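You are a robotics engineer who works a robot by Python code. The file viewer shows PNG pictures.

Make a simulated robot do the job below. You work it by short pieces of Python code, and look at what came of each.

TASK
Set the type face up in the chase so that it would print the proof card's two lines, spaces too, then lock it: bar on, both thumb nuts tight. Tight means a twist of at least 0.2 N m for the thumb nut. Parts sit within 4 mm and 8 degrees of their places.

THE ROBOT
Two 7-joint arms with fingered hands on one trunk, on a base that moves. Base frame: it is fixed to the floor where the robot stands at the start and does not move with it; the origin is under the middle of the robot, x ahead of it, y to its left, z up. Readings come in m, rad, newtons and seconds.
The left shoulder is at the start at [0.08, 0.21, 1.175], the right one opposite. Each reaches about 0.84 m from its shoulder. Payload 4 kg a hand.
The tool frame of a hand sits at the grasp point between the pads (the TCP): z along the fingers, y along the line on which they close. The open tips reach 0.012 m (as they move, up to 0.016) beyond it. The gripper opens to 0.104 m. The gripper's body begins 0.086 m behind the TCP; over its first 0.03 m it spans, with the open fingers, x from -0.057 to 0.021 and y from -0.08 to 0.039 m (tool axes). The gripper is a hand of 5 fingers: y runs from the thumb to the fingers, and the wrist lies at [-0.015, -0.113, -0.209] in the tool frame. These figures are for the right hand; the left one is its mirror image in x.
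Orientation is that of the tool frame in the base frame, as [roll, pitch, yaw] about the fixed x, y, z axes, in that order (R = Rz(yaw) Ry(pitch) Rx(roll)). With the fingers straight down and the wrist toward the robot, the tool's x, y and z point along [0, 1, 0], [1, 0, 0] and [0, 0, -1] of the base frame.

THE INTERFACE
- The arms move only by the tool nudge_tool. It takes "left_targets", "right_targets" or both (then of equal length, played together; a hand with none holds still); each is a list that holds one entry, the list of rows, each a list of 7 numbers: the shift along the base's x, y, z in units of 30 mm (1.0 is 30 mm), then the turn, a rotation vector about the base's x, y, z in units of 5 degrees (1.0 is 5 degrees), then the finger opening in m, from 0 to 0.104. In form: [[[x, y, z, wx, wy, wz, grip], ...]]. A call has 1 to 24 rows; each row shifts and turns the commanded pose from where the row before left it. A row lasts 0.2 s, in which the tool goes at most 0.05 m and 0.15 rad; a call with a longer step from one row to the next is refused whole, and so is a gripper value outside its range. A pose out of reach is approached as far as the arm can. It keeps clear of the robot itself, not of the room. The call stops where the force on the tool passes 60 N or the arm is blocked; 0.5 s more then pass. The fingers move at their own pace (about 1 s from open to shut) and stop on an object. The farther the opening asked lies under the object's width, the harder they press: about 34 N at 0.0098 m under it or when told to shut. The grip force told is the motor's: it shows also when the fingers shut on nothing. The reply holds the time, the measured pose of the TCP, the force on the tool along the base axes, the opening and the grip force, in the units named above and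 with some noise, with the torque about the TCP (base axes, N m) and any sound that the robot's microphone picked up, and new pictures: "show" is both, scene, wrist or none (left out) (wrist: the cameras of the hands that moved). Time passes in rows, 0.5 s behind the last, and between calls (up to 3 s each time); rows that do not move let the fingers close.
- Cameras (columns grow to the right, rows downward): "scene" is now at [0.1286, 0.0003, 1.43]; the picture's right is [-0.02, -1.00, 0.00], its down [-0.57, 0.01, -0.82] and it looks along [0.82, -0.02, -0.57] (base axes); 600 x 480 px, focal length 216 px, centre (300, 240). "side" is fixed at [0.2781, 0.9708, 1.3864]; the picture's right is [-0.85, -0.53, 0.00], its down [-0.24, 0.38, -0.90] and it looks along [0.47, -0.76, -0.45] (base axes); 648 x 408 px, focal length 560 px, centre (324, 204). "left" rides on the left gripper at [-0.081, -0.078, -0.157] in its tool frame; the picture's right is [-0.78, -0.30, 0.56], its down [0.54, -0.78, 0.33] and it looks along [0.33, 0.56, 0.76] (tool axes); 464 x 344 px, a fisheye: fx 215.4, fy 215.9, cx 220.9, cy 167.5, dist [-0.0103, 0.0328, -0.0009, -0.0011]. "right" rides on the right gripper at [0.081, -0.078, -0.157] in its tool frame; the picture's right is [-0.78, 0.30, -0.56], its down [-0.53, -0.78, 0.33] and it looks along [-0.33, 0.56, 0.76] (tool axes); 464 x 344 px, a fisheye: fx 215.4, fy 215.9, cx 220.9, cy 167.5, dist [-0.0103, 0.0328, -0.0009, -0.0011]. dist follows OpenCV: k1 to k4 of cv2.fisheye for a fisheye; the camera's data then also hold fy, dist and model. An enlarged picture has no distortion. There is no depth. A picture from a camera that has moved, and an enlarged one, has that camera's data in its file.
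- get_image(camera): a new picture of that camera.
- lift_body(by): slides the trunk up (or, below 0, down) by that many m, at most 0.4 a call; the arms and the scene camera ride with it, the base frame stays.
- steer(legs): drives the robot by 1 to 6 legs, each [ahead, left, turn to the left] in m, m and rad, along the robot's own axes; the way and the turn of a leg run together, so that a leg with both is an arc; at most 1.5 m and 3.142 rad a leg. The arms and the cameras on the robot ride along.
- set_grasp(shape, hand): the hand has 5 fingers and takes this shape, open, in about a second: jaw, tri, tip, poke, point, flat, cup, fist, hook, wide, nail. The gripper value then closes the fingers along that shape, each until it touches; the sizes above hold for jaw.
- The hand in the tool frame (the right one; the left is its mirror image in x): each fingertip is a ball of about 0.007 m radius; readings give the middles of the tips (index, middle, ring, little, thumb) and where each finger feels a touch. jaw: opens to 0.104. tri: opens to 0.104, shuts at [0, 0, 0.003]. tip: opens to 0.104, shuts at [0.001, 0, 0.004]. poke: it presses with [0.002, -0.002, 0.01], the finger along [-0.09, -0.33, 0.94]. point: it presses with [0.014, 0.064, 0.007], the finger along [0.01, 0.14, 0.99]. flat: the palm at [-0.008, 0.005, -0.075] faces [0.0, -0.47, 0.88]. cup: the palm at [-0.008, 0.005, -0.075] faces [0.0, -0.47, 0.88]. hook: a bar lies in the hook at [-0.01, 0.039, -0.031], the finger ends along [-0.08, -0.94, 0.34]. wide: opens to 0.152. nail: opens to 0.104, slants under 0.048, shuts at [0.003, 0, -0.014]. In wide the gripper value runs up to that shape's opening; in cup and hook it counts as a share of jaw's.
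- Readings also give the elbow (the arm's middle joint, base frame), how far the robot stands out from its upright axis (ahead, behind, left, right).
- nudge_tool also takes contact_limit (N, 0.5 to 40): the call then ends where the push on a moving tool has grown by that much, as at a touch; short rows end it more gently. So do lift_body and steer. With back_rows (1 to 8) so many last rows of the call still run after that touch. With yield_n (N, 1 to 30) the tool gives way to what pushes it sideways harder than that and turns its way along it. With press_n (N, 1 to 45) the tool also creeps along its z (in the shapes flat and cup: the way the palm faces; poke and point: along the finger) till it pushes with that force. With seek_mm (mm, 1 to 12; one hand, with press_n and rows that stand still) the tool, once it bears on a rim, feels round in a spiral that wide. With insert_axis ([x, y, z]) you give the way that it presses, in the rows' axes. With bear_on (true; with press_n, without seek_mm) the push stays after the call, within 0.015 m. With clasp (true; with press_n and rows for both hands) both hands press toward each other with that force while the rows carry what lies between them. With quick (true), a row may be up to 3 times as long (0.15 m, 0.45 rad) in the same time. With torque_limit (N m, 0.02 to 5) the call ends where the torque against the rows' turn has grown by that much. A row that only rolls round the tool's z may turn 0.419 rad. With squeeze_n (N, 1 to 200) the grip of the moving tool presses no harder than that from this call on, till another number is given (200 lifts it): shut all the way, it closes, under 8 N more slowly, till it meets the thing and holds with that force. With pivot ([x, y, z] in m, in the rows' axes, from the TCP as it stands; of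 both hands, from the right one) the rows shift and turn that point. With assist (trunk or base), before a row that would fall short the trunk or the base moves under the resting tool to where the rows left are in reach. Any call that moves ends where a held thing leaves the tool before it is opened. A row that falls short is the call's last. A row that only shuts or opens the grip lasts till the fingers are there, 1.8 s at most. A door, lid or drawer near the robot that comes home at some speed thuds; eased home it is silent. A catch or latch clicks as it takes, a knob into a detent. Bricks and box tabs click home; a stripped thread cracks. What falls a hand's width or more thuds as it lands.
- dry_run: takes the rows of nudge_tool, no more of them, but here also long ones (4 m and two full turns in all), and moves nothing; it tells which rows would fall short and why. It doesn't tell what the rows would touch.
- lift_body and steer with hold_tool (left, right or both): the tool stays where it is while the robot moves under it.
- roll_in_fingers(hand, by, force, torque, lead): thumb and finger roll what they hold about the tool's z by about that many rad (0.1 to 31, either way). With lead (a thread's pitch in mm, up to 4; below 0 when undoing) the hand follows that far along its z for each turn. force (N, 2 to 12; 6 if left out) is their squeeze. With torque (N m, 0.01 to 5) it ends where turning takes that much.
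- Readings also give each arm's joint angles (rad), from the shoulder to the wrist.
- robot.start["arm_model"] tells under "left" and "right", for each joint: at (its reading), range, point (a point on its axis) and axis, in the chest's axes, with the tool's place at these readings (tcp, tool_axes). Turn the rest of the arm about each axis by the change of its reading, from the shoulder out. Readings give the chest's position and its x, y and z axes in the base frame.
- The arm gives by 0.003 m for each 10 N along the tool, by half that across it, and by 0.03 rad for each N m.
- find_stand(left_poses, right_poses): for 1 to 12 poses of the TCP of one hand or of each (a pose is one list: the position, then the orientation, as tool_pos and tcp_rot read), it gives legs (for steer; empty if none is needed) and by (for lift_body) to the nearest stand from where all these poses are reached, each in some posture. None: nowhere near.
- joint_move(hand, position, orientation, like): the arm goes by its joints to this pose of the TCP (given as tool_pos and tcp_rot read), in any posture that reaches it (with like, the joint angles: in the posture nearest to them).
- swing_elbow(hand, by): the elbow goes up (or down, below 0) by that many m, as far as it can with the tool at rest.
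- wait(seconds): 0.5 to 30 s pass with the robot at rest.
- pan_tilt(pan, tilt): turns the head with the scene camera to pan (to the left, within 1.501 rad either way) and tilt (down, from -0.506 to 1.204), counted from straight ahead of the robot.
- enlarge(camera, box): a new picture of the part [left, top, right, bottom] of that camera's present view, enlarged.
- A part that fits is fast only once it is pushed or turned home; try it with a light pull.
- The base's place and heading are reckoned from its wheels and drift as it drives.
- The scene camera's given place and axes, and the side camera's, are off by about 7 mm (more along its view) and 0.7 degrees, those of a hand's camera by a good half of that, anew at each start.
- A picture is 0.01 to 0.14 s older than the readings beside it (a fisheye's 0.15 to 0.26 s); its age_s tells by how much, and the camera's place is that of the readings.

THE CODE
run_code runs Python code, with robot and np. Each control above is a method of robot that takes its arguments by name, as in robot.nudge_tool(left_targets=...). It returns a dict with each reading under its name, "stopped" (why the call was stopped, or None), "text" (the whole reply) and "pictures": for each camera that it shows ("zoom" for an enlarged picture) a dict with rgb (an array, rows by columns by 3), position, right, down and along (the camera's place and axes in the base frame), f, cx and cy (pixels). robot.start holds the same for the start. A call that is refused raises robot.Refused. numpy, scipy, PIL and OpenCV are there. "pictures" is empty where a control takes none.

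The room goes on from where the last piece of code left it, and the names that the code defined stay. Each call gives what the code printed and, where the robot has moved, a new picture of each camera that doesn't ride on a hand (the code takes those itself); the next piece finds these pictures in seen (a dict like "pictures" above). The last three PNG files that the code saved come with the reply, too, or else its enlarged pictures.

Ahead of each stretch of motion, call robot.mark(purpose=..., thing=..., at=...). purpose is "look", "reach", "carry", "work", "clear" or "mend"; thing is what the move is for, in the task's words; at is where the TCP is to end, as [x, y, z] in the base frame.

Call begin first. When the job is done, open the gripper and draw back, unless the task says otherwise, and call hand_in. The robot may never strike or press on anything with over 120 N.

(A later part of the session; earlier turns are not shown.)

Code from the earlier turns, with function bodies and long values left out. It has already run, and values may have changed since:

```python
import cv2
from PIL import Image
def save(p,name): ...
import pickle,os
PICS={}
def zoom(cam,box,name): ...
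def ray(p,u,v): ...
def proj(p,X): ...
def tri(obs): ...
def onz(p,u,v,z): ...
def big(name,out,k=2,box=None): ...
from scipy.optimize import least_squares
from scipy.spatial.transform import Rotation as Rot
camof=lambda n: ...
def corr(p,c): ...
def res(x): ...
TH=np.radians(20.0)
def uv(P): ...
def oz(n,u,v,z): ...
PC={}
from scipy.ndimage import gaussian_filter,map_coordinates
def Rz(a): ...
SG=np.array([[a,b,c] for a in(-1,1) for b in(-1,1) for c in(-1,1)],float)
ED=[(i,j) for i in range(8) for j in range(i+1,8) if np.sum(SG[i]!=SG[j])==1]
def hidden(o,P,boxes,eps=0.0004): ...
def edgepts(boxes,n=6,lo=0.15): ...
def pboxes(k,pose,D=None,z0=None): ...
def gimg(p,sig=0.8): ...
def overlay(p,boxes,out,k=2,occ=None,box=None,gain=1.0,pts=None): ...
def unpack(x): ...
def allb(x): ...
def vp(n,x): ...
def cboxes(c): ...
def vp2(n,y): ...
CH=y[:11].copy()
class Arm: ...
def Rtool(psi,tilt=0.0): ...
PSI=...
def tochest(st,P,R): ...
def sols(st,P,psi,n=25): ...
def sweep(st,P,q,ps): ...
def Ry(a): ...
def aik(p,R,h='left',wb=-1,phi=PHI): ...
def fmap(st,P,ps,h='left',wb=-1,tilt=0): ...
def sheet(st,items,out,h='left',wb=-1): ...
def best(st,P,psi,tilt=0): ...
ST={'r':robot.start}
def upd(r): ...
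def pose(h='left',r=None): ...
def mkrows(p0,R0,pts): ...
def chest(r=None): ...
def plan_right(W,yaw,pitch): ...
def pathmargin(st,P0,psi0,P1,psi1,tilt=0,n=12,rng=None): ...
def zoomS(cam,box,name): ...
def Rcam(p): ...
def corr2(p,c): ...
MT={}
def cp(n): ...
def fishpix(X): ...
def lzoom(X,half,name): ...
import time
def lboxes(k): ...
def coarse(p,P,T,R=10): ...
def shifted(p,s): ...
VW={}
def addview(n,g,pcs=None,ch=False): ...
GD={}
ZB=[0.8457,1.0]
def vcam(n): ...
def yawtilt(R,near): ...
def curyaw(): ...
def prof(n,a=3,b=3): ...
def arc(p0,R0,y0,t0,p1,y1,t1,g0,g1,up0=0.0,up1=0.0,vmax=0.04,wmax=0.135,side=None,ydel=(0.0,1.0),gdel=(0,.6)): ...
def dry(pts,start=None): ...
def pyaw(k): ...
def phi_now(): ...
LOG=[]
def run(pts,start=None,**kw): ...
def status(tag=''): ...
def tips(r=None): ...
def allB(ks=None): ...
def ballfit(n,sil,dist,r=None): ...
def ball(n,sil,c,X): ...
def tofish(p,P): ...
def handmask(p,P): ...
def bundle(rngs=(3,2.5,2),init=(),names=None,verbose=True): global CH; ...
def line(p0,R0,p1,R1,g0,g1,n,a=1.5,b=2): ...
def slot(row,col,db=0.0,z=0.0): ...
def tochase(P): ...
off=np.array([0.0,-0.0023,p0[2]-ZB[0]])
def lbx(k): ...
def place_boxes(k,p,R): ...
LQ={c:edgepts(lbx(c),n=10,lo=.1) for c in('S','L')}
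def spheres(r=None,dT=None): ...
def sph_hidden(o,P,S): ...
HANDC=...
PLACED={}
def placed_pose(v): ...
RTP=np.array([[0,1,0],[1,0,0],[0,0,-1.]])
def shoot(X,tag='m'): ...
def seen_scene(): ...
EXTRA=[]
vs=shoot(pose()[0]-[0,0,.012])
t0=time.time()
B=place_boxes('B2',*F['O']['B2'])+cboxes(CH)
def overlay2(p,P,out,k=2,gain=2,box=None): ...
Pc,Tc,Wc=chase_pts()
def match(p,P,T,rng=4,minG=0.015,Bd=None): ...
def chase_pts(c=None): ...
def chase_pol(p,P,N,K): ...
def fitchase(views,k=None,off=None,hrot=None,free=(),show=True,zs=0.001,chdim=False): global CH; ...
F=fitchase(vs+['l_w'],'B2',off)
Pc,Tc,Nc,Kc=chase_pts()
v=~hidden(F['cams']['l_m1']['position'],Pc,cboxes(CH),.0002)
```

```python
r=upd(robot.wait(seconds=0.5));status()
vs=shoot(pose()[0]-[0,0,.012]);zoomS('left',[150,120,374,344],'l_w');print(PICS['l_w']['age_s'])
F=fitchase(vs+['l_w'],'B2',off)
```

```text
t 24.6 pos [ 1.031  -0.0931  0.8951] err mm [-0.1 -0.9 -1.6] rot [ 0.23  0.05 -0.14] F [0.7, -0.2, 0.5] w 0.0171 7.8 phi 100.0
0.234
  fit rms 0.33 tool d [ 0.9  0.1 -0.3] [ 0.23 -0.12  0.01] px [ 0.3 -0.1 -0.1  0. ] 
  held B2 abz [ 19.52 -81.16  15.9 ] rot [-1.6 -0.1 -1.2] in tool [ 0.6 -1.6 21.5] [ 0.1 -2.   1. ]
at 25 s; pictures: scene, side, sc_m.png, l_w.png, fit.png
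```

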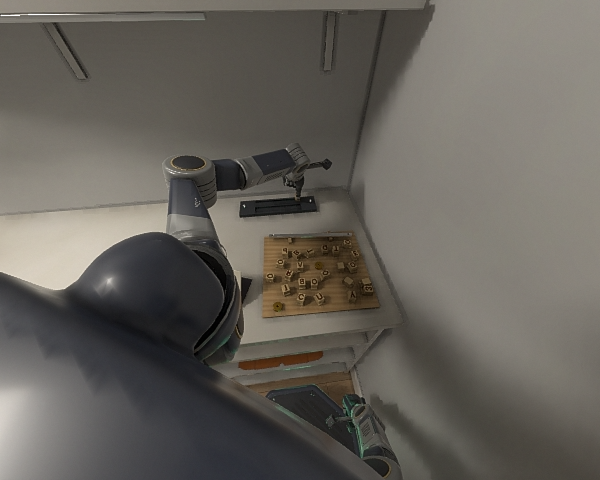

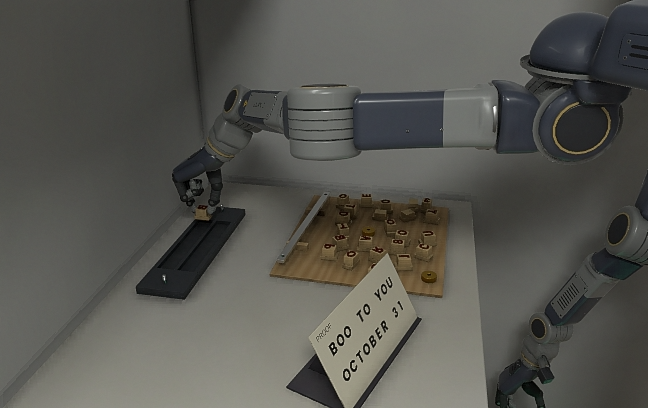

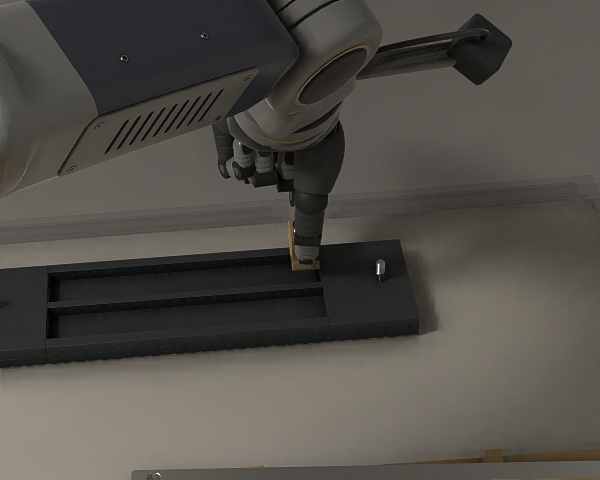

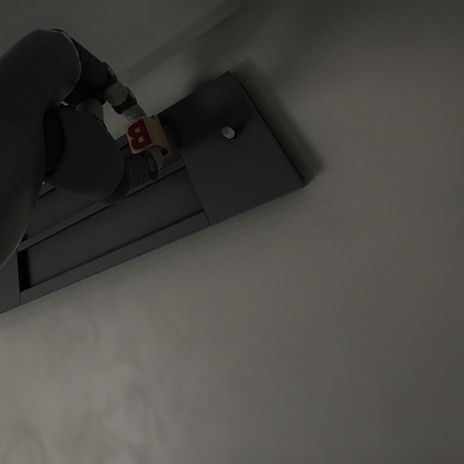

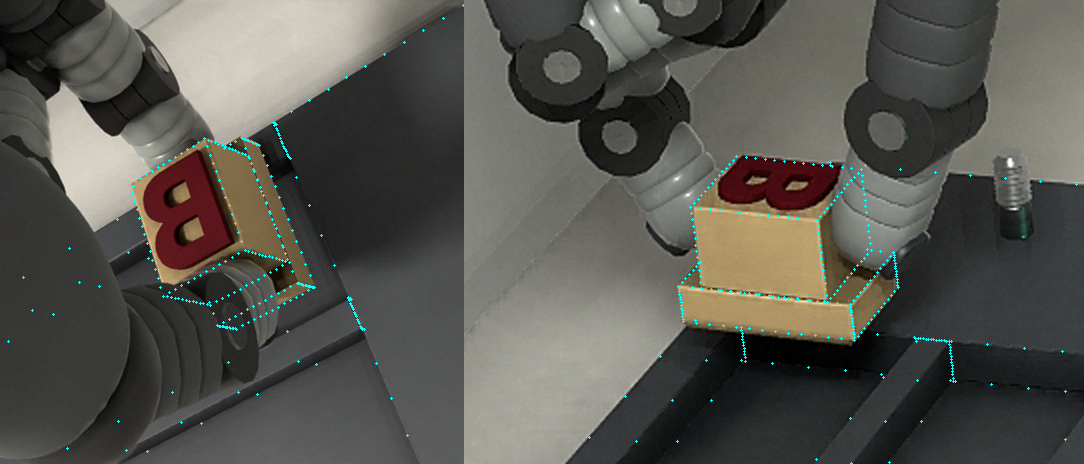

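```python
def tool_for(F,k,abz,pT,RT,rotfix=1.0):
    P,R=F['O'][k];tgt=np.array([CH[0],CH[1],CH[3]-CH[9]])+Rz(CH[2])@np.array(abz)
    D=Rot.from_rotvec(Rot.from_matrix(Rz(CH[2])@R.T).as_rotvec()*rotfix).as_matrix()
    return tgt+D@(pT-P),D@RT
p0,R0=pose()
p1,R1=tool_for(F,'B2',(0.0183,-0.0812,0.009),p0,R0)
r=run(line(p0,R0,p1,R1,0,0,2,1,2)+[(p1,R1,0)]);status()
off=F['x'][10:13];hrot=F['x'][13:16]
vs=shoot(pose()[0]-[0,0,.012]);F=fitchase(vs,'B2',off,hrot)
```

```text
t 25.5 pos [ 1.0308 -0.0924  0.8883] err mm [0.4 1.6 0.1] rot [ 0.04 -0.01  0.03] F [0.2, -0.9, 0.4] w 0.0171 8.0 phi 100.0
  fit rms 0.34 tool d [-0.1 -0.6 -0.4] [ 0.12 -0.13  0.04] px [ 0.3 -0.1 -0.2  0. ] 
  held B2 abz [ 18.31 -81.19   8.66] rot [-0.3 -0.9  0.5] in tool [-0.4 -1.4 21.9] [-0.8 -2.3  0.6]
at 25 s; pictures: scene, side, sd_m.png, sc_m.png, fit.png
```

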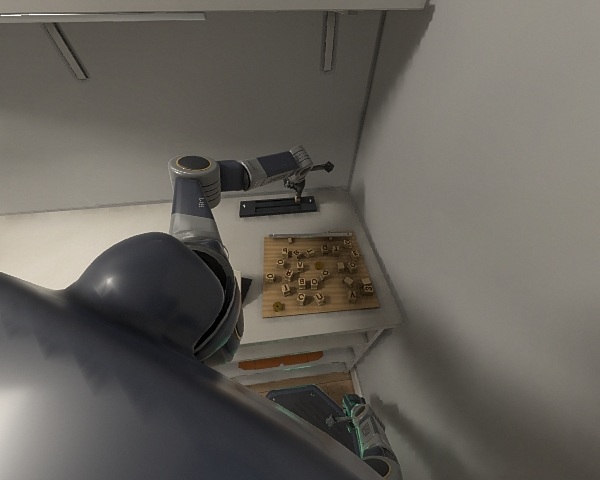

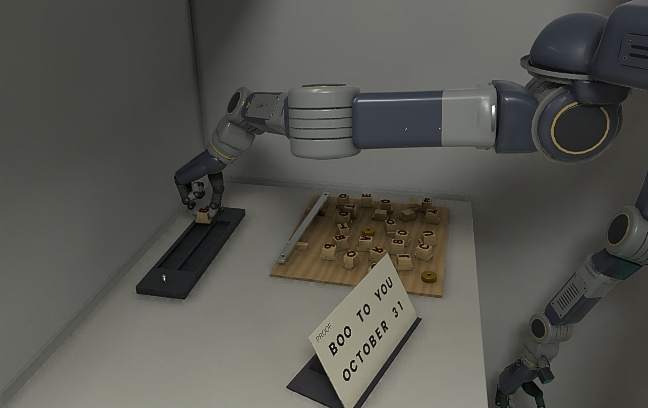

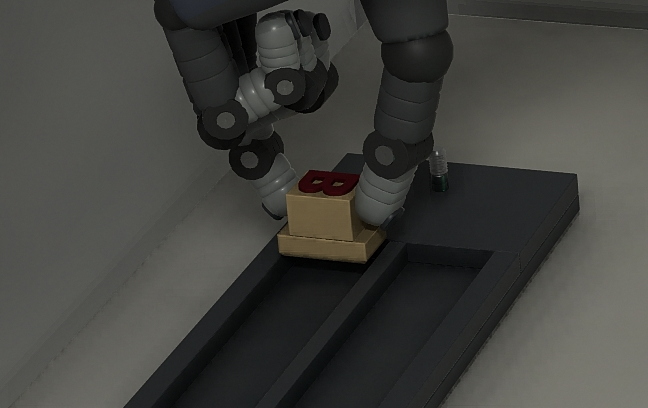

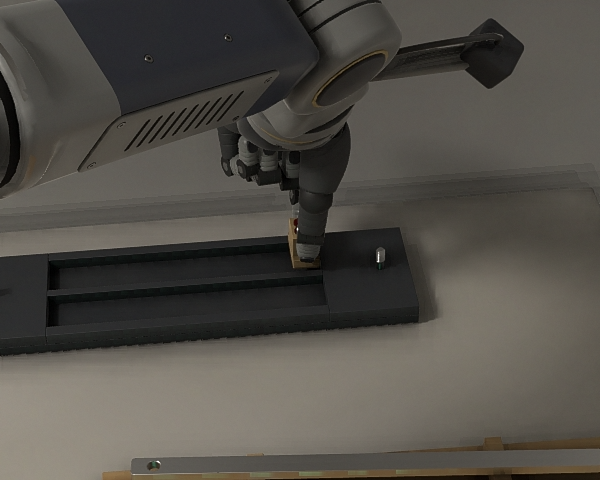

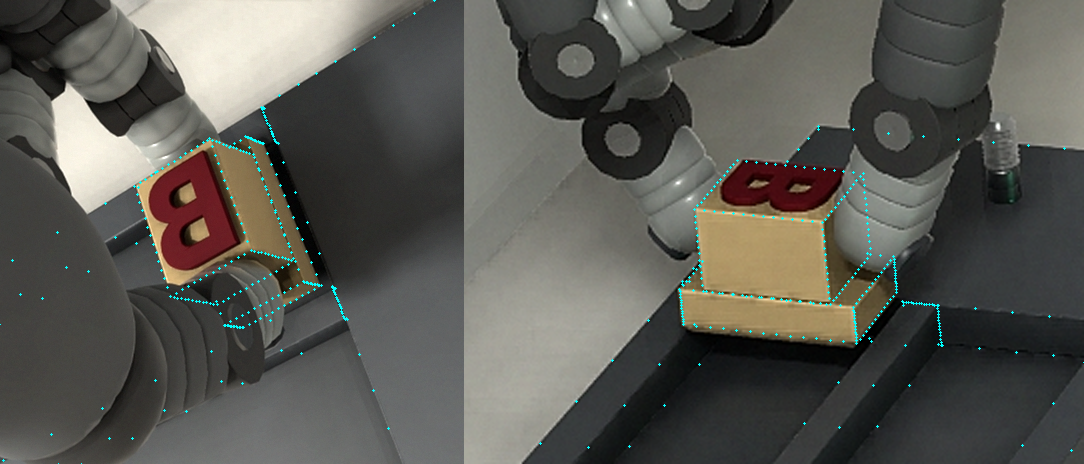

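```python
for n,p in PICS.items():
    if n[0]=='l' and 'tool' in p:
        pT,RT=p['tool'];print(n,np.round((p['position']-pT)@RT*1000,1),np.round(Rot.from_matrix(RT.T@Rcam(p)).as_rotvec(),4))
print([np.round(l['left_tool_pos'],4).tolist() for l in LOG],ST['r']['left_fingertips'],ST['r']['left_touch'])
```

```text
l_c1a [ -80.1  -76.7 -158.6] [-0.6704 -0.6716 -2.5093]
l_c1b [ -80.1  -76.7 -158.6] [-0.6704 -0.6716 -2.5093]
l_c1c [ -80.1  -76.7 -158.6] [-0.6704 -0.6716 -2.5093]
l_d0 [ -81.6  -76.9 -157.4] [-0.6717 -0.6681 -2.5085]
l_d1 [ -81.6  -76.9 -157.4] [-0.6717 -0.6681 -2.5085]
l_d2 [ -81.6  -76.9 -157.4] [-0.6717 -0.6681 -2.5085]
l_e0 [ -82.5  -77.9 -157.3] [-0.6758 -0.6699 -2.5082]
l_e1 [ -82.5  -77.9 -157.3] [-0.6758 -0.6699 -2.5082]
l_e2 [ -82.5  -77.9 -157.3] [-0.6758 -0.6699 -2.5082]
l_e3 [ -82.5  -77.9 -157.3] [-0.6758 -0.6699 -2.5082]
l_e4 [ -82.5  -77.9 -157.3] [-0.6758 -0.6699 -2.5082]
l_f0 [ -81.6  -78.4 -156.3] [-0.6726 -0.6718 -2.5074]
l_f1 [ -81.6  -78.4 -156.4] [-0.6724 -0.6711 -2.5073]
l_g0 [ -80.7  -78.2 -157.5] [-0.673  -0.6732 -2.5071]
l_g1 [ -80.7  -78.2 -157.5] [-0.673  -0.6732 -2.5071]
l_m1 [ -81.9  -78.2 -157.2] [-0.6753 -0.6728 -2.5081]
l_m0 [ -81.9  -78.2 -157.2] [-0.6753 -0.6728 -2.5081]
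l_w [ -80.6  -77.8 -157.7] [-0.6723 -0.6709 -2.5078]
[[0.6351, 0.0624, 0.9061], [0.6312, 0.0628, 0.8787], [0.6311, 0.0629, 0.8786], [1.0008, 0.2652, 0.8955], [1.0002, 0.2657, 0.8883]] [[-0.0012, 0.0131, 0.0045], [0.0077, -0.0024, -0.0578], [0.0258, -0.0041, -0.0661], [0.0366, -0.0059, -0.0706], [-0.0006, -0.018, 0.003]] [[-0.0011, 0.0088, 0.0036], None, None, None, [-0.0005, -0.0125, 0.0032]]
at 25 s; pictures: none, as the robot has not moved
```

```python
MP=np.array([-0.0812,-0.0778,-0.1574]);MR=Rot.from_rotvec([-0.6728,-0.6708,-2.5081]).as_matrix()
def zoomS(cam,box,name):
    p=zoom(cam,box,name);R=Rcam(p)@MR.T;p['tool']=(np.array(p['position'])-R@MP,R);return p
vs=shoot(pose()[0]-[0,0,.012]);F=fitchase(vs,'B2',off,hrot,show=False)
T0=F['tool'];way=[(0.0183,-0.0812,0.0065),(0.0183,-0.0812,0.004),(0.0183,-0.0820,0.002),(0.0183,-0.0826,0.0003)]
pts=[(*tool_for(F,'B2',w,*T0,rotfix=.5),0) for w in way];pts.append(pts[-1])
r=run(pts,start=T0,contact_limit=4);status();print(r['left_touch'])
vs=shoot(pose()[0]-[0,0,.012]);F=fitchase(vs,'B2',F['x'][10:13],F['x'][13:16])
```

```text
fit rms 0.34 tool d [-0.1 -0.6 -0.4] [ 0.11 -0.13  0.05] px [ 0.3 -0.1 -0.2  0. ] 
  held B2 abz [ 18.33 -81.19   8.65] rot [-0.3 -1.   0.6] in tool [ 0.1 -1.2 21.9] [-0.8 -2.3  0.6] 
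 t 26.6 pos [ 1.0316 -0.0945  0.8801] err mm [0.9 0.7 0.5] rot [-0.24  0.34 -0.2 ] F [-1.1, -0.6, 0.4] w 0.0171 8.1 phi 100.0
[[-0.0003, 0.01, 0.004], None, None, None, [0.0002, -0.0118, 0.0028]]
  fit rms 0.39 tool d [ 0.3 -0.3  0.8] [-0.01 -0.2   0.06] px [ 0.4 -0.2 -0.1  0.1] 
  held B2 abz [ 18.42 -81.8    2.44] rot [-1.7  1.4  0.9] in tool [ 0.1 -1.4 22.2] [ 1.  -3.7 -0.3]
at 27 s; pictures: scene, side, sd_m.png, sc_m.png, fit.png
```

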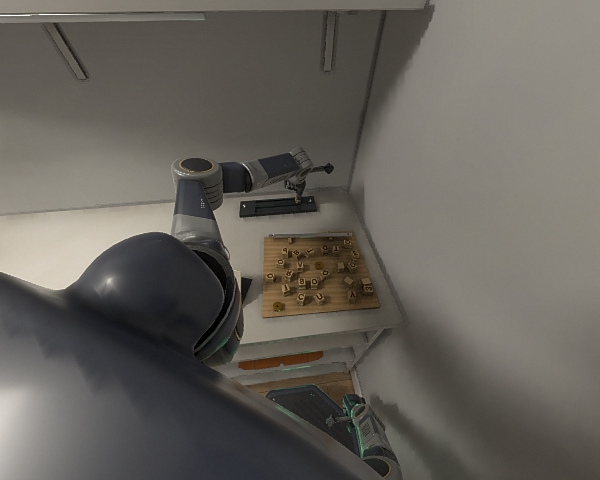

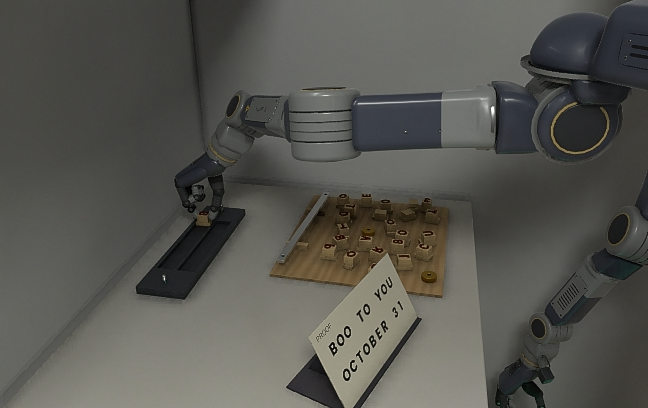

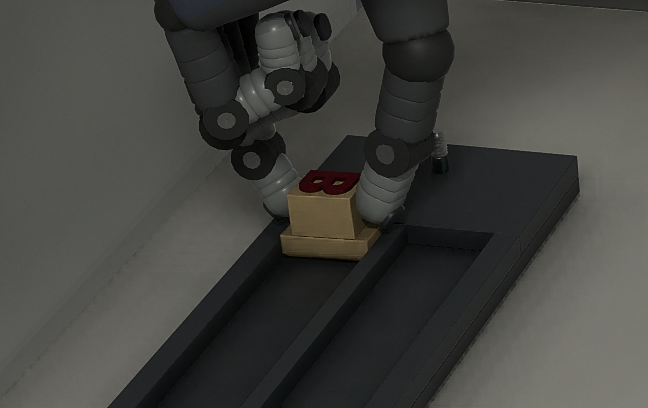

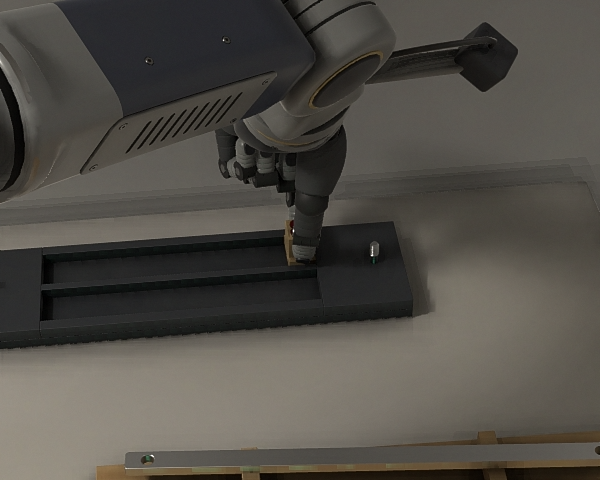

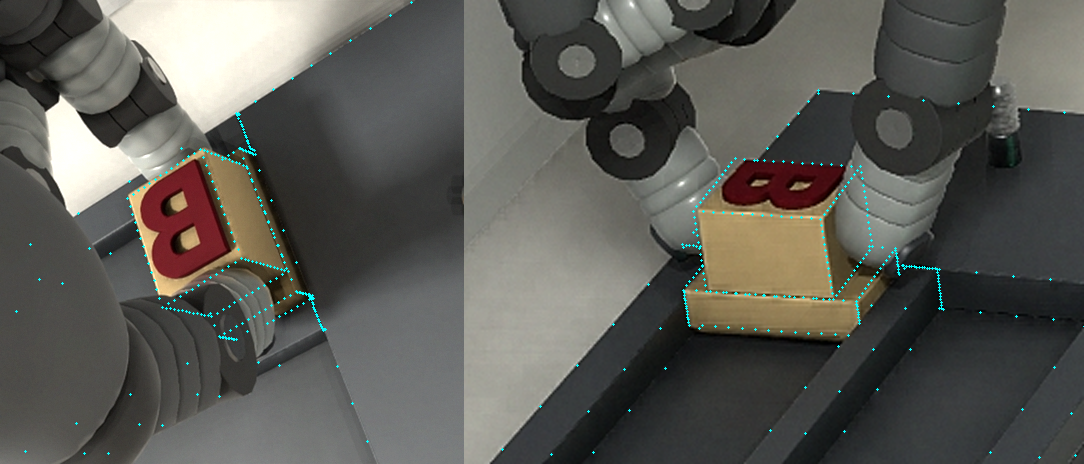

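```python
T0=ST['aim'][:2]
robot.mark(purpose='clear',thing='type B',at=(T0[0]+[0,0,.03]).tolist())
r=run([(*T0,0.026)],start=T0);status();print(r['left_fingertips'],r.get('left_touch'))
PLACED['B2']=np.array([0.0183,-0.0822,0,0,0,0])
vs=shoot(pose()[0]-[0,0,.012]);F=fitchase(vs,None,free=['B2'])
```

```text
t 28.1 pos [ 1.0316 -0.094   0.8797] err mm [0.7 1.2 0.1] rot [-0.24  0.34 -0.2 ] F [-0.9, 0.3, 0.3] w 0.0241 0.0 phi 100.0
[[-0.0002, 0.02, 0.0032], [0.0081, -0.0045, -0.0505], [0.0251, -0.006, -0.0568], [0.0361, -0.008, -0.0639], [0.0004, -0.0208, 0.002]] None
  fit rms 0.32 tool d [ 0.8 -1.2 -0.5] [ 0.06 -0.08  0.06] px [ 0.3 -0.1 -0.3  0. ] 
  set B2 [ 1.865e+01 -8.171e+01 -1.000e-02] [ 0.5  0.  -0.4]
at 28 s; pictures: scene, side, sd_m.png, sc_m.png, fit.png
```

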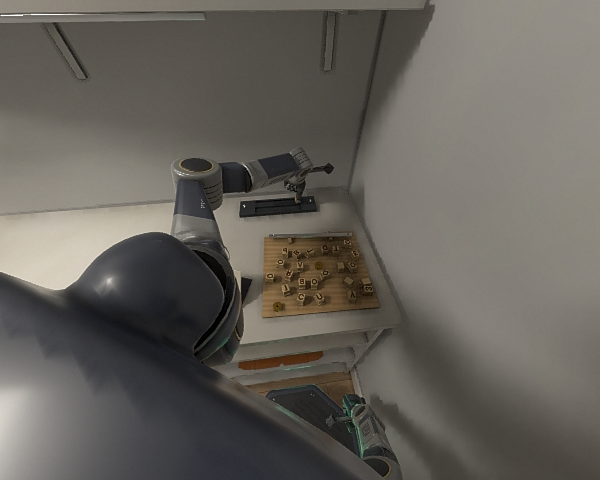

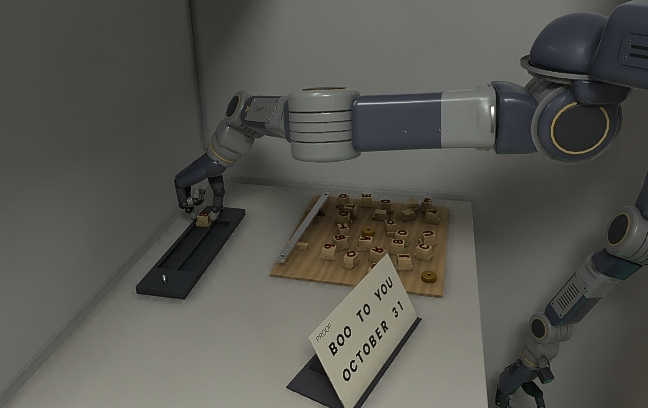

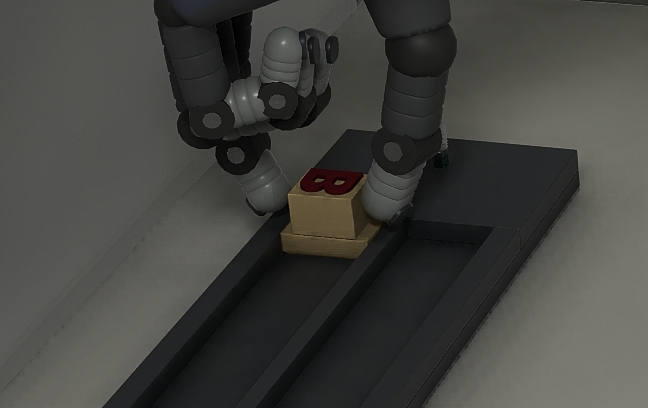

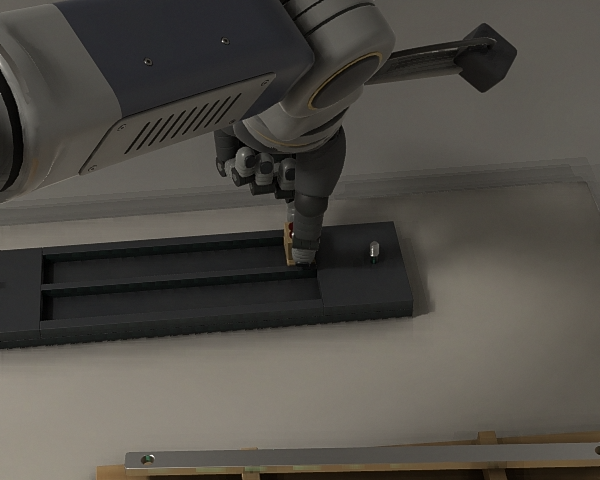

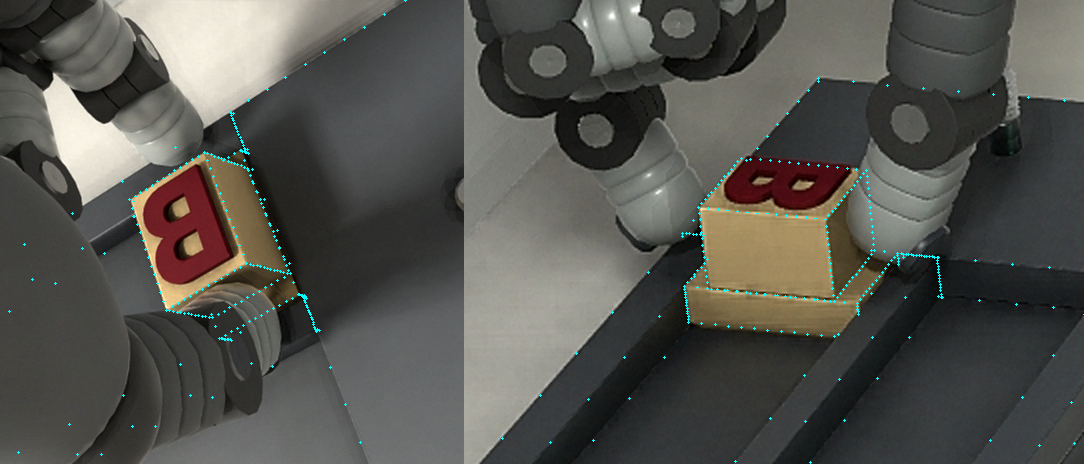

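```python
np.set_printoptions(suppress=True,linewidth=160)
ONB=[k for k in PC if k!='B2'];CUR=[F['tool']]
TILT={'T1':-10}
def go(pts,**kw):
    r=run(pts,start=CUR[0],**kw);CUR[0]=pts[-1][:2] if not r['stopped'] else pose();return r
def gpose(k):
    R=Rtool(pyaw(k),np.radians(TILT.get(k,0)));h=(0.0155 if k[0]=='S' else 0.0200)
    return np.array([*PC[k][:2],ZB[0]+h])-R@np.array([-0.0005,-0.0012,0.0037]),R
def travel(p1,y1,t1,g0,g1,v0=0.010,v1=0.012,up0=0.05,up1=0.05,side=None,ydel=(0.05,0.88),gdel=(0.1,.6)):
    p0,R0=CUR[0];y0,t0=yawtilt(R0,ST['yaw']);z=np.array([0,0,1.])
    pts=[(p0+z*v0,R0,g0)] if v0 else []
    pts+=arc(p0+z*v0,R0,y0,t0,p1+z*v1,y1,t1,g0,g1,up0,up1,side=side,ydel=ydel,gdel=gdel)
    R1=Rtool(y1,t1)
    if v1:pts+=[(p1+z*v1*.35,R1,g1),(p1,R1,g1)]
    return pts
def fitboard(k,views,show=True):
    pT,RT=PICS[views[0]]['tool'];ks=[q for q in ONB if np.linalg.norm(PC[q][:2]-PC[k][:2])<0.13]
    P=np.vstack([np.r_[PC[q][:2],ZB[0]]+LQ['S' if q[0]=='S' else 'L'][0]@Rz(PC[q][2]).T for q in ks]);T=np.vstack([LQ['S' if q[0]=='S' else 'L'][1]@Rz(PC[q][2]).T for q in ks])
    B=[b for q in ONB for b in place_boxes(q,np.r_[PC[q][:2],ZB[0]],Rz(PC[q][2]))]
    x=np.zeros(6);sig=np.r_[[.0015]*3,[.0025]*3]
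    def tool(x): return pT+x[:3],Rot.from_rotvec(x[3:6]).as_matrix()@RT
    def cam(n,x):
        p=cp(n);t,R=tool(x);D=R@RT.T;q=dict(p);q['position']=t+D@(p['position']-pT)
        for a in('right','down','along'):q[a]=D@p[a]
        return q
    for it,rng in enumerate((3,3,2.2,2)):
        M=[]
        for n in views:
            p=cam(n,x);q=proj(p,P);i=np.where((q>3).all(1)&(q<461).all(1))[0];i=i[~hidden(p['position'],P[i],B,.0002)];i=i[handmask(p,P[i])]
            if len(i)<8:continue
            if it==0:p=shifted(p,coarse(p,P[i],T[i],14))
            q,nn,ok,w=match(p,P[i],T[i],rng*1.2,0.02);M.append((n,i[ok],q[ok],nn[ok],w[ok]))
        f=lambda x:np.concatenate([((proj(cam(n,x),P[i])-q)*nn).sum(1)*w for n,i,q,nn,w in M])
        r0=f(x);J=np.stack([(f(x+1e-5*e)-r0)/1e-5 for e in np.eye(6)],1);dx=np.zeros(6)
        for _ in range(8):
            rr=r0+J@dx;w=(1/(1+(rr/.7)**2) if _ else np.ones(len(rr)))/1.5**2
            dx=-np.linalg.solve(J.T@(J*w[:,None])+np.diag(1/sig**2),J.T@(w*r0)+x/sig**2)
        x=x+dx
    t,R=tool(x)
    print('  board fit rms %.2f'%np.sqrt(np.mean(f(x)**2)),len(r0),'cam d',np.round(x[:3]*1000,1),np.round(np.degrees(x[3:]),2),'true-aim',np.round((t-CUR[0][0])*1000,1),np.round(np.degrees(Rot.from_matrix(R@CUR[0][1].T).as_rotvec()),2))
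    if show:overlay(cam(views[0],x),B,'board.png',gain=1.8,k=1)
    return t,R
NG=[10]
def hover_pick(k,g0=0.026,h=0.02):
    p1,R1=gpose(k);pts=travel(p1+[0,0,h],pyaw(k),np.radians(TILT.get(k,0)),g0,0.032,v1=0,up1=0.04);pts.append(pts[-1])
    d=dry(pts,CUR[0]);print(k,d)
    if not d.startswith('every'):return False
    robot.mark(purpose='reach',thing='type '+(k[0] if k[0]!='S' else 'space'),at=p1.tolist());go(pts);status('hover')
    g='l%d'%NG[0];NG[0]+=1
    vs=[g+'_a',g+'_b',g+'_c'];zoomS('left',[190,150,310,270],vs[0]);zoomS('left',[205,70,325,190],vs[1]);zoomS('left',[215,215,335,335],vs[2])
    for i,n in enumerate(vs):PICS['l_'+n]=PICS.pop(n);os.remove(n+'.png');vs[i]='l_'+n;addview(vs[i],g,ONB)
    CUR[0]=fitboard(k,vs);return True
# finger room round each piece
for k in PSI:
    if k not in ONB:continue
    R=Rz(PC[k][2]);fp=np.array([[s*y,x_] for s in(-1,1) for y in(.016,.024,.034) for x_ in(-.01,0,.01)])@R[:2,:2].T+PC[k][:2];m=[]
    for q in ONB:
        if q!=k:
            L=np.abs((fp-PC[q][:2])@Rz(PC[q][2])[:2,:2])-[.011,.009];m.append((round(float(np.linalg.norm(np.maximum(L,0),axis=1).min()*1000),1),q))
    print(k,min(m),end='; ')
print();hover_pick('O3')
```

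```text
B1 (0.0, 'P'); T1 (0.0, 'B1'); T2 (15.4, 'S1'); O1 (11.8, 'T2'); E (3.1, 'O1'); O5 (13.0, 'R'); O3 (0.0, 'O4'); S1 (5.3, 'S2'); O2 (10.1, 'E'); S2 (9.0, 'Y'); S3 (1.3, 'S2'); 3 (4.0, 'Y'); R (0.1, '1'); O4 (0.8, 'U'); Y (0.4, 'S2'); O6 (7.0, 'R'); 1 (3.8, 'R'); C (0.6, '8'); U (0.5, 'O4'); 
O3 every row is in reach (15 of 15 rows)
hover t 31.3 pos [ 0.6709 -0.1388  0.8996] err mm [0.8 1.  0.6] rot [0.08 0.14 0.28] F [-0.8, 0.7, -0.4] w 0.0321 0.1 phi 96.00000000000001
  board fit rms 0.67 2914 cam d [1.6 1.2 6.2] [-0.07 -0.13  0.02] true-aim [0.6 1.2 7. ] [ 0.04 -0.08  0.12]
at 31 s; pictures: scene, side, board.png
```

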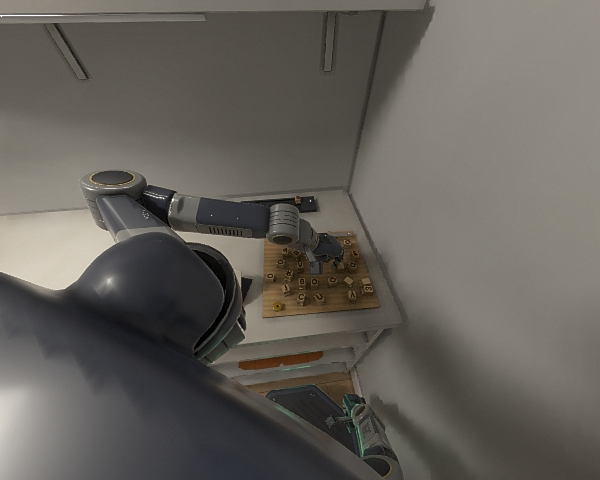

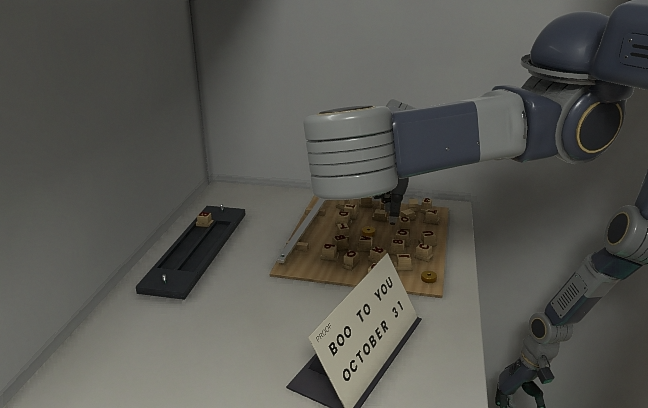

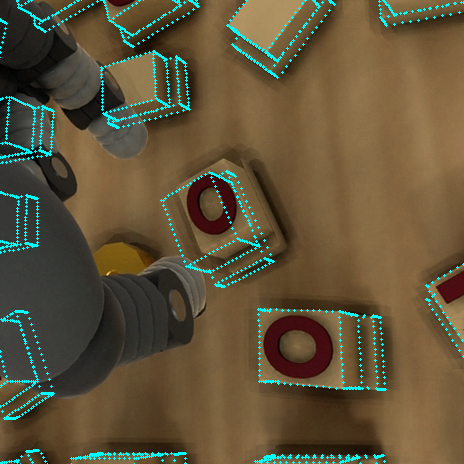

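```python
print(PC['O3'],uv([*PC['O3'][:2],0]),np.degrees(PC['O3'][2]-TH),PICS['l_l10_a']['age_s'])
zoom('scene',[280,235,380,315],'sc_x');zoom('side',[345,185,453,253],'sd_x')
overlay(corr2(PICS['sc_x'],MT['scene']),allB(ONB),'a.png',gain=1.3);overlay(cp('sd_x'),allB(ONB),'b.png',gain=1.6,pts=tips());overlay(cp('l_l10_a'),allB(ONB),'c.png',gain=2)
```

```text
[ 0.67599643  0.09866437 -0.91171569] [ 0.669  -0.1385  0.    ] -72.23746120151955 0.234
at 31 s; pictures: a.png, b.png, c.png
```

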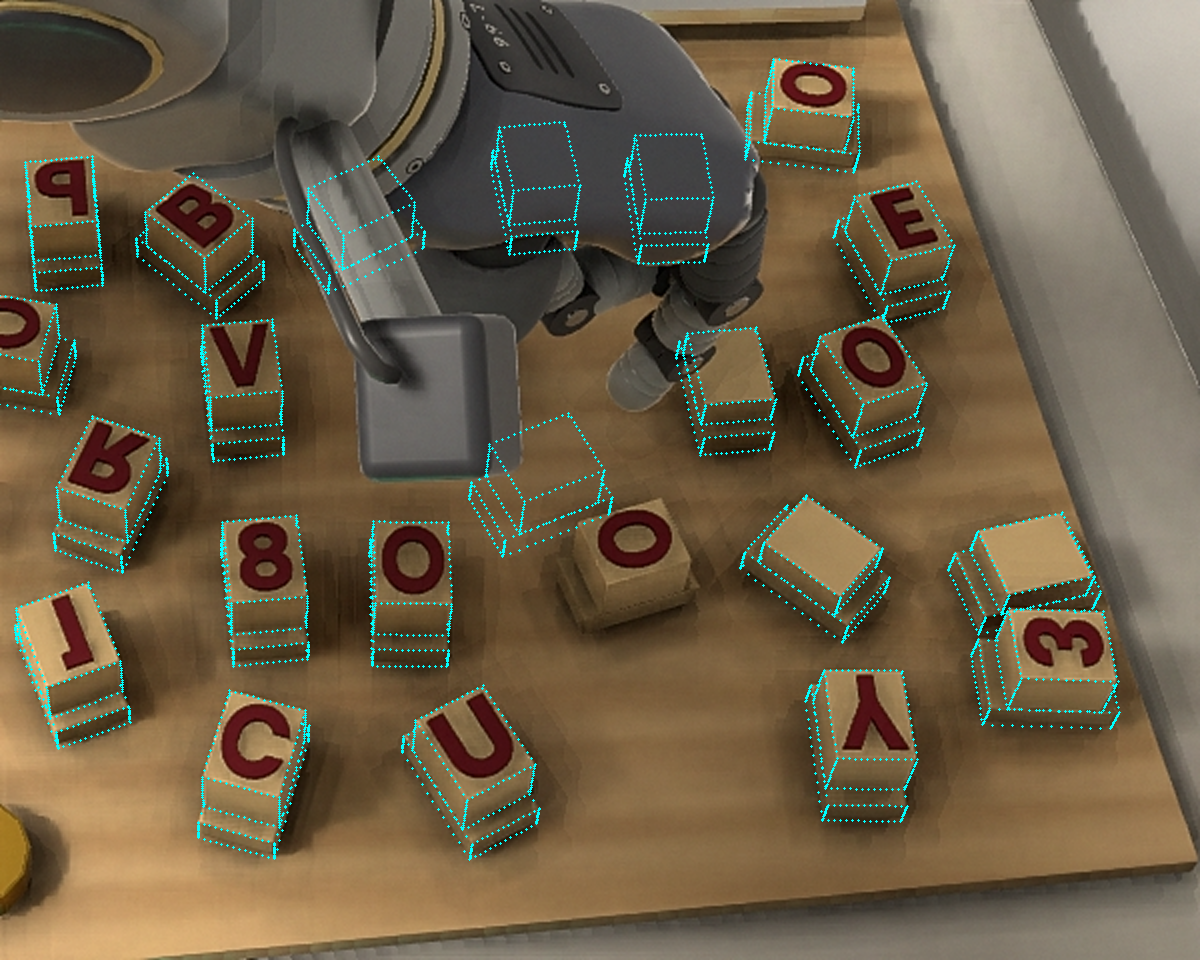

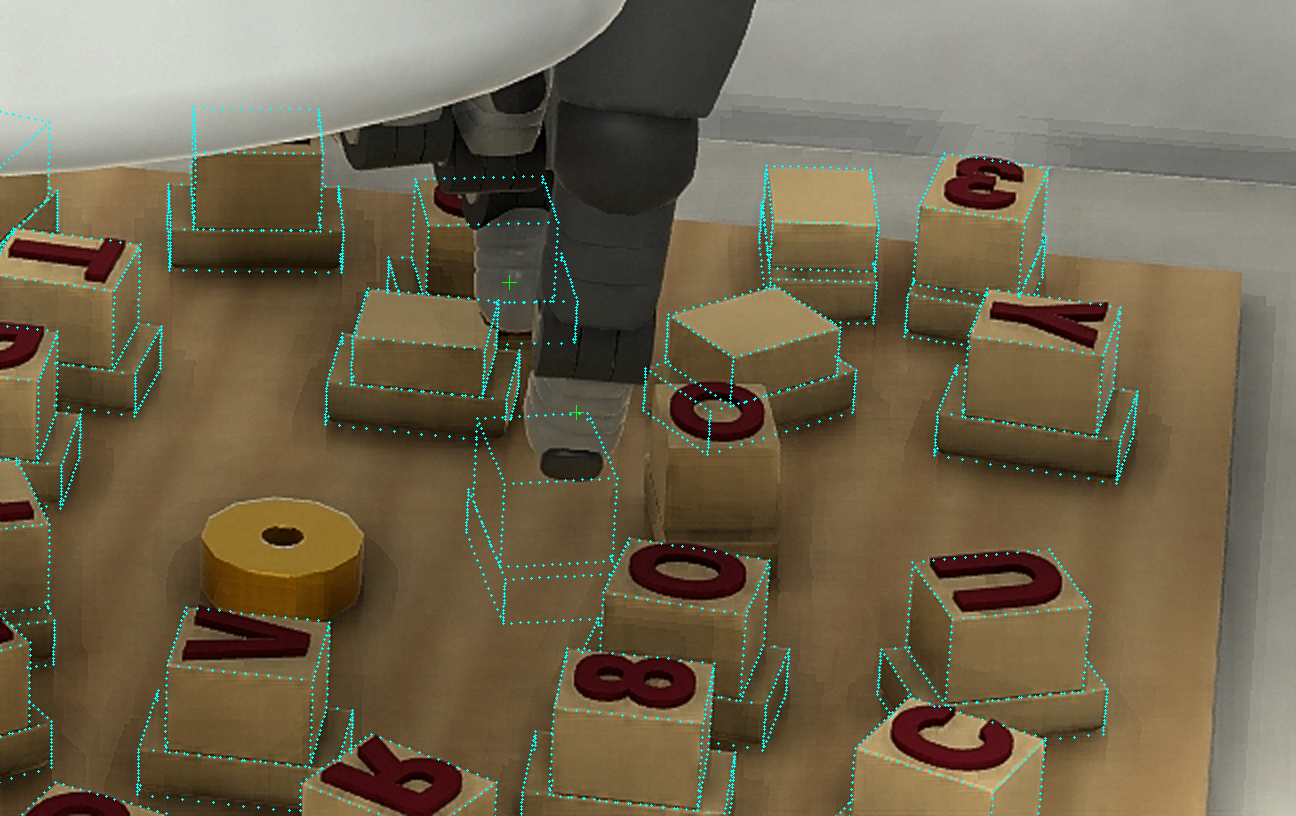

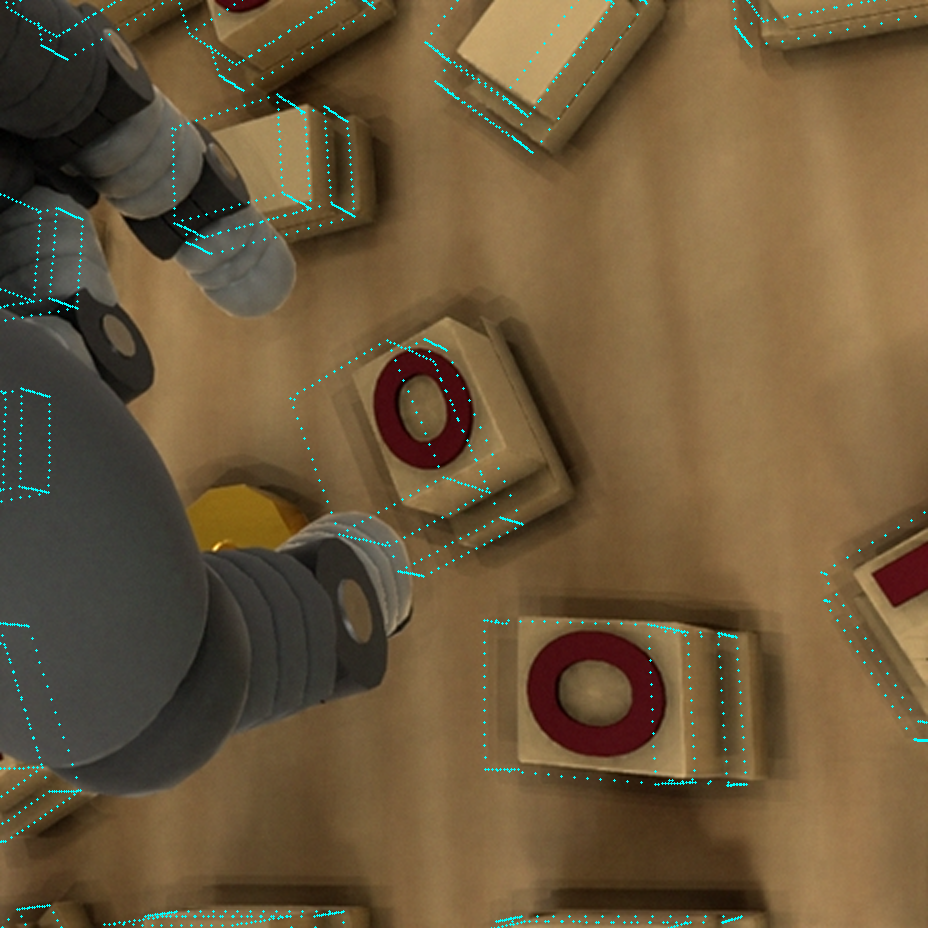

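```python
r=upd(robot.wait(seconds=0.5));status()
def fitpiece(k,pics,x0=None,R=10,full=False):
    x=np.r_[PC[k] if x0 is None else x0];P0,T0=LQ['S' if k[0]=='S' else 'L']
    oth=[b for q in ONB if q!=k for b in place_boxes(q,np.r_[PC[q][:2],ZB[0]],Rz(PC[q][2]))];S=spheres()
    wp=lambda x:np.r_[x[:2],ZB[0]]+P0@Rz(x[2]).T
    for it,rng in enumerate((4,4,3,2.2,2)):
        P=wp(x);T=T0@Rz(x[2]).T;B=oth+place_boxes(k,np.r_[x[:2],ZB[0]],Rz(x[2]));M=[]
        for p,hand in pics:
            i=np.where(~hidden(p['position'],P,B,.0002)&~sph_hidden(p['position'],P,S))[0]
            if hand:i=i[handmask(p,P[i])]
            if len(i)<6:continue
            pp=shifted(p,coarse(p,P[i],T[i],R)) if it==0 else p
            q,nn,ok,w=match(pp,P[i],T[i],rng,0.02);M.append((p,i[ok],q[ok],nn[ok],w[ok]))
        f=lambda x:np.concatenate([((proj(p,wp(x)[i])-q)*nn).sum(1)*w for p,i,q,nn,w in M])
        s=least_squares(f,x,loss='cauchy',f_scale=.7,x_scale=[1e-3,1e-3,.05]);x=s.x
    return x,float(np.sqrt(np.mean(s.fun**2))),len(s.fun)
zoom('scene',[280,235,380,315],'sc_x');zoom('side',[345,185,453,253],'sd_x')
sc=corr2(PICS['sc_x'],MT['scene']+GD['s3'])
Q=np.array([onz(sc,u/2,v/2,ZB[0]+.023) for u,v in[(577,513),(662,499),(690,563),(603,577)]]);c=Q.mean(0);e=Q[1]-Q[0]+Q[2]-Q[3]
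x,rms,n=fitpiece('O3',[(sc,False),(cp('sd_x'),False)],[c[0],c[1],np.arctan2(e[1],e[0])]);print(uv([*x[:2],0]),np.degrees(x[2]-TH),rms,n)
PC['O3']=x
for n in list(VW):
    if n.startswith('l_l10'):del VW[n]
    elif 'O3' in VW[n]['pcs']:VW[n]['pcs'].remove('O3')
def boardshots():
    g='l%d'%NG[0];NG[0]+=1;vs=['l_'+g+a for a in 'abc']
    for n,b in zip(vs,([190,150,310,270],[205,70,325,190],[215,215,335,335])):zoomS('left',b,n);os.remove(n+'.png');addview(n,g,ONB)
    return vs
vs=boardshots();CUR[0]=fitboard('O3',vs)
overlay(sc,allB(ONB),'a.png',gain=1.3)
```

```text
t 31.8 pos [ 0.6712 -0.1388  0.9   ] err mm [1.1 1.1 1. ] rot [0.16 0.13 0.28] F [0.1, 0.2, -0.1] w 0.0321 0.1 phi 96.00000000000001
[ 0.6434 -0.155   0.    ] -78.33543948159773 0.4629723409320607 284
  board fit rms 0.65 2683 cam d [ 0.2  0.7 -0.7] [-0.02 -0.04  0.12] true-aim [-1.1 -0.5 -6.6] [0.04 0.12 0.15]
at 32 s; pictures: scene, side, sd_x.png, board.png, a.png
```

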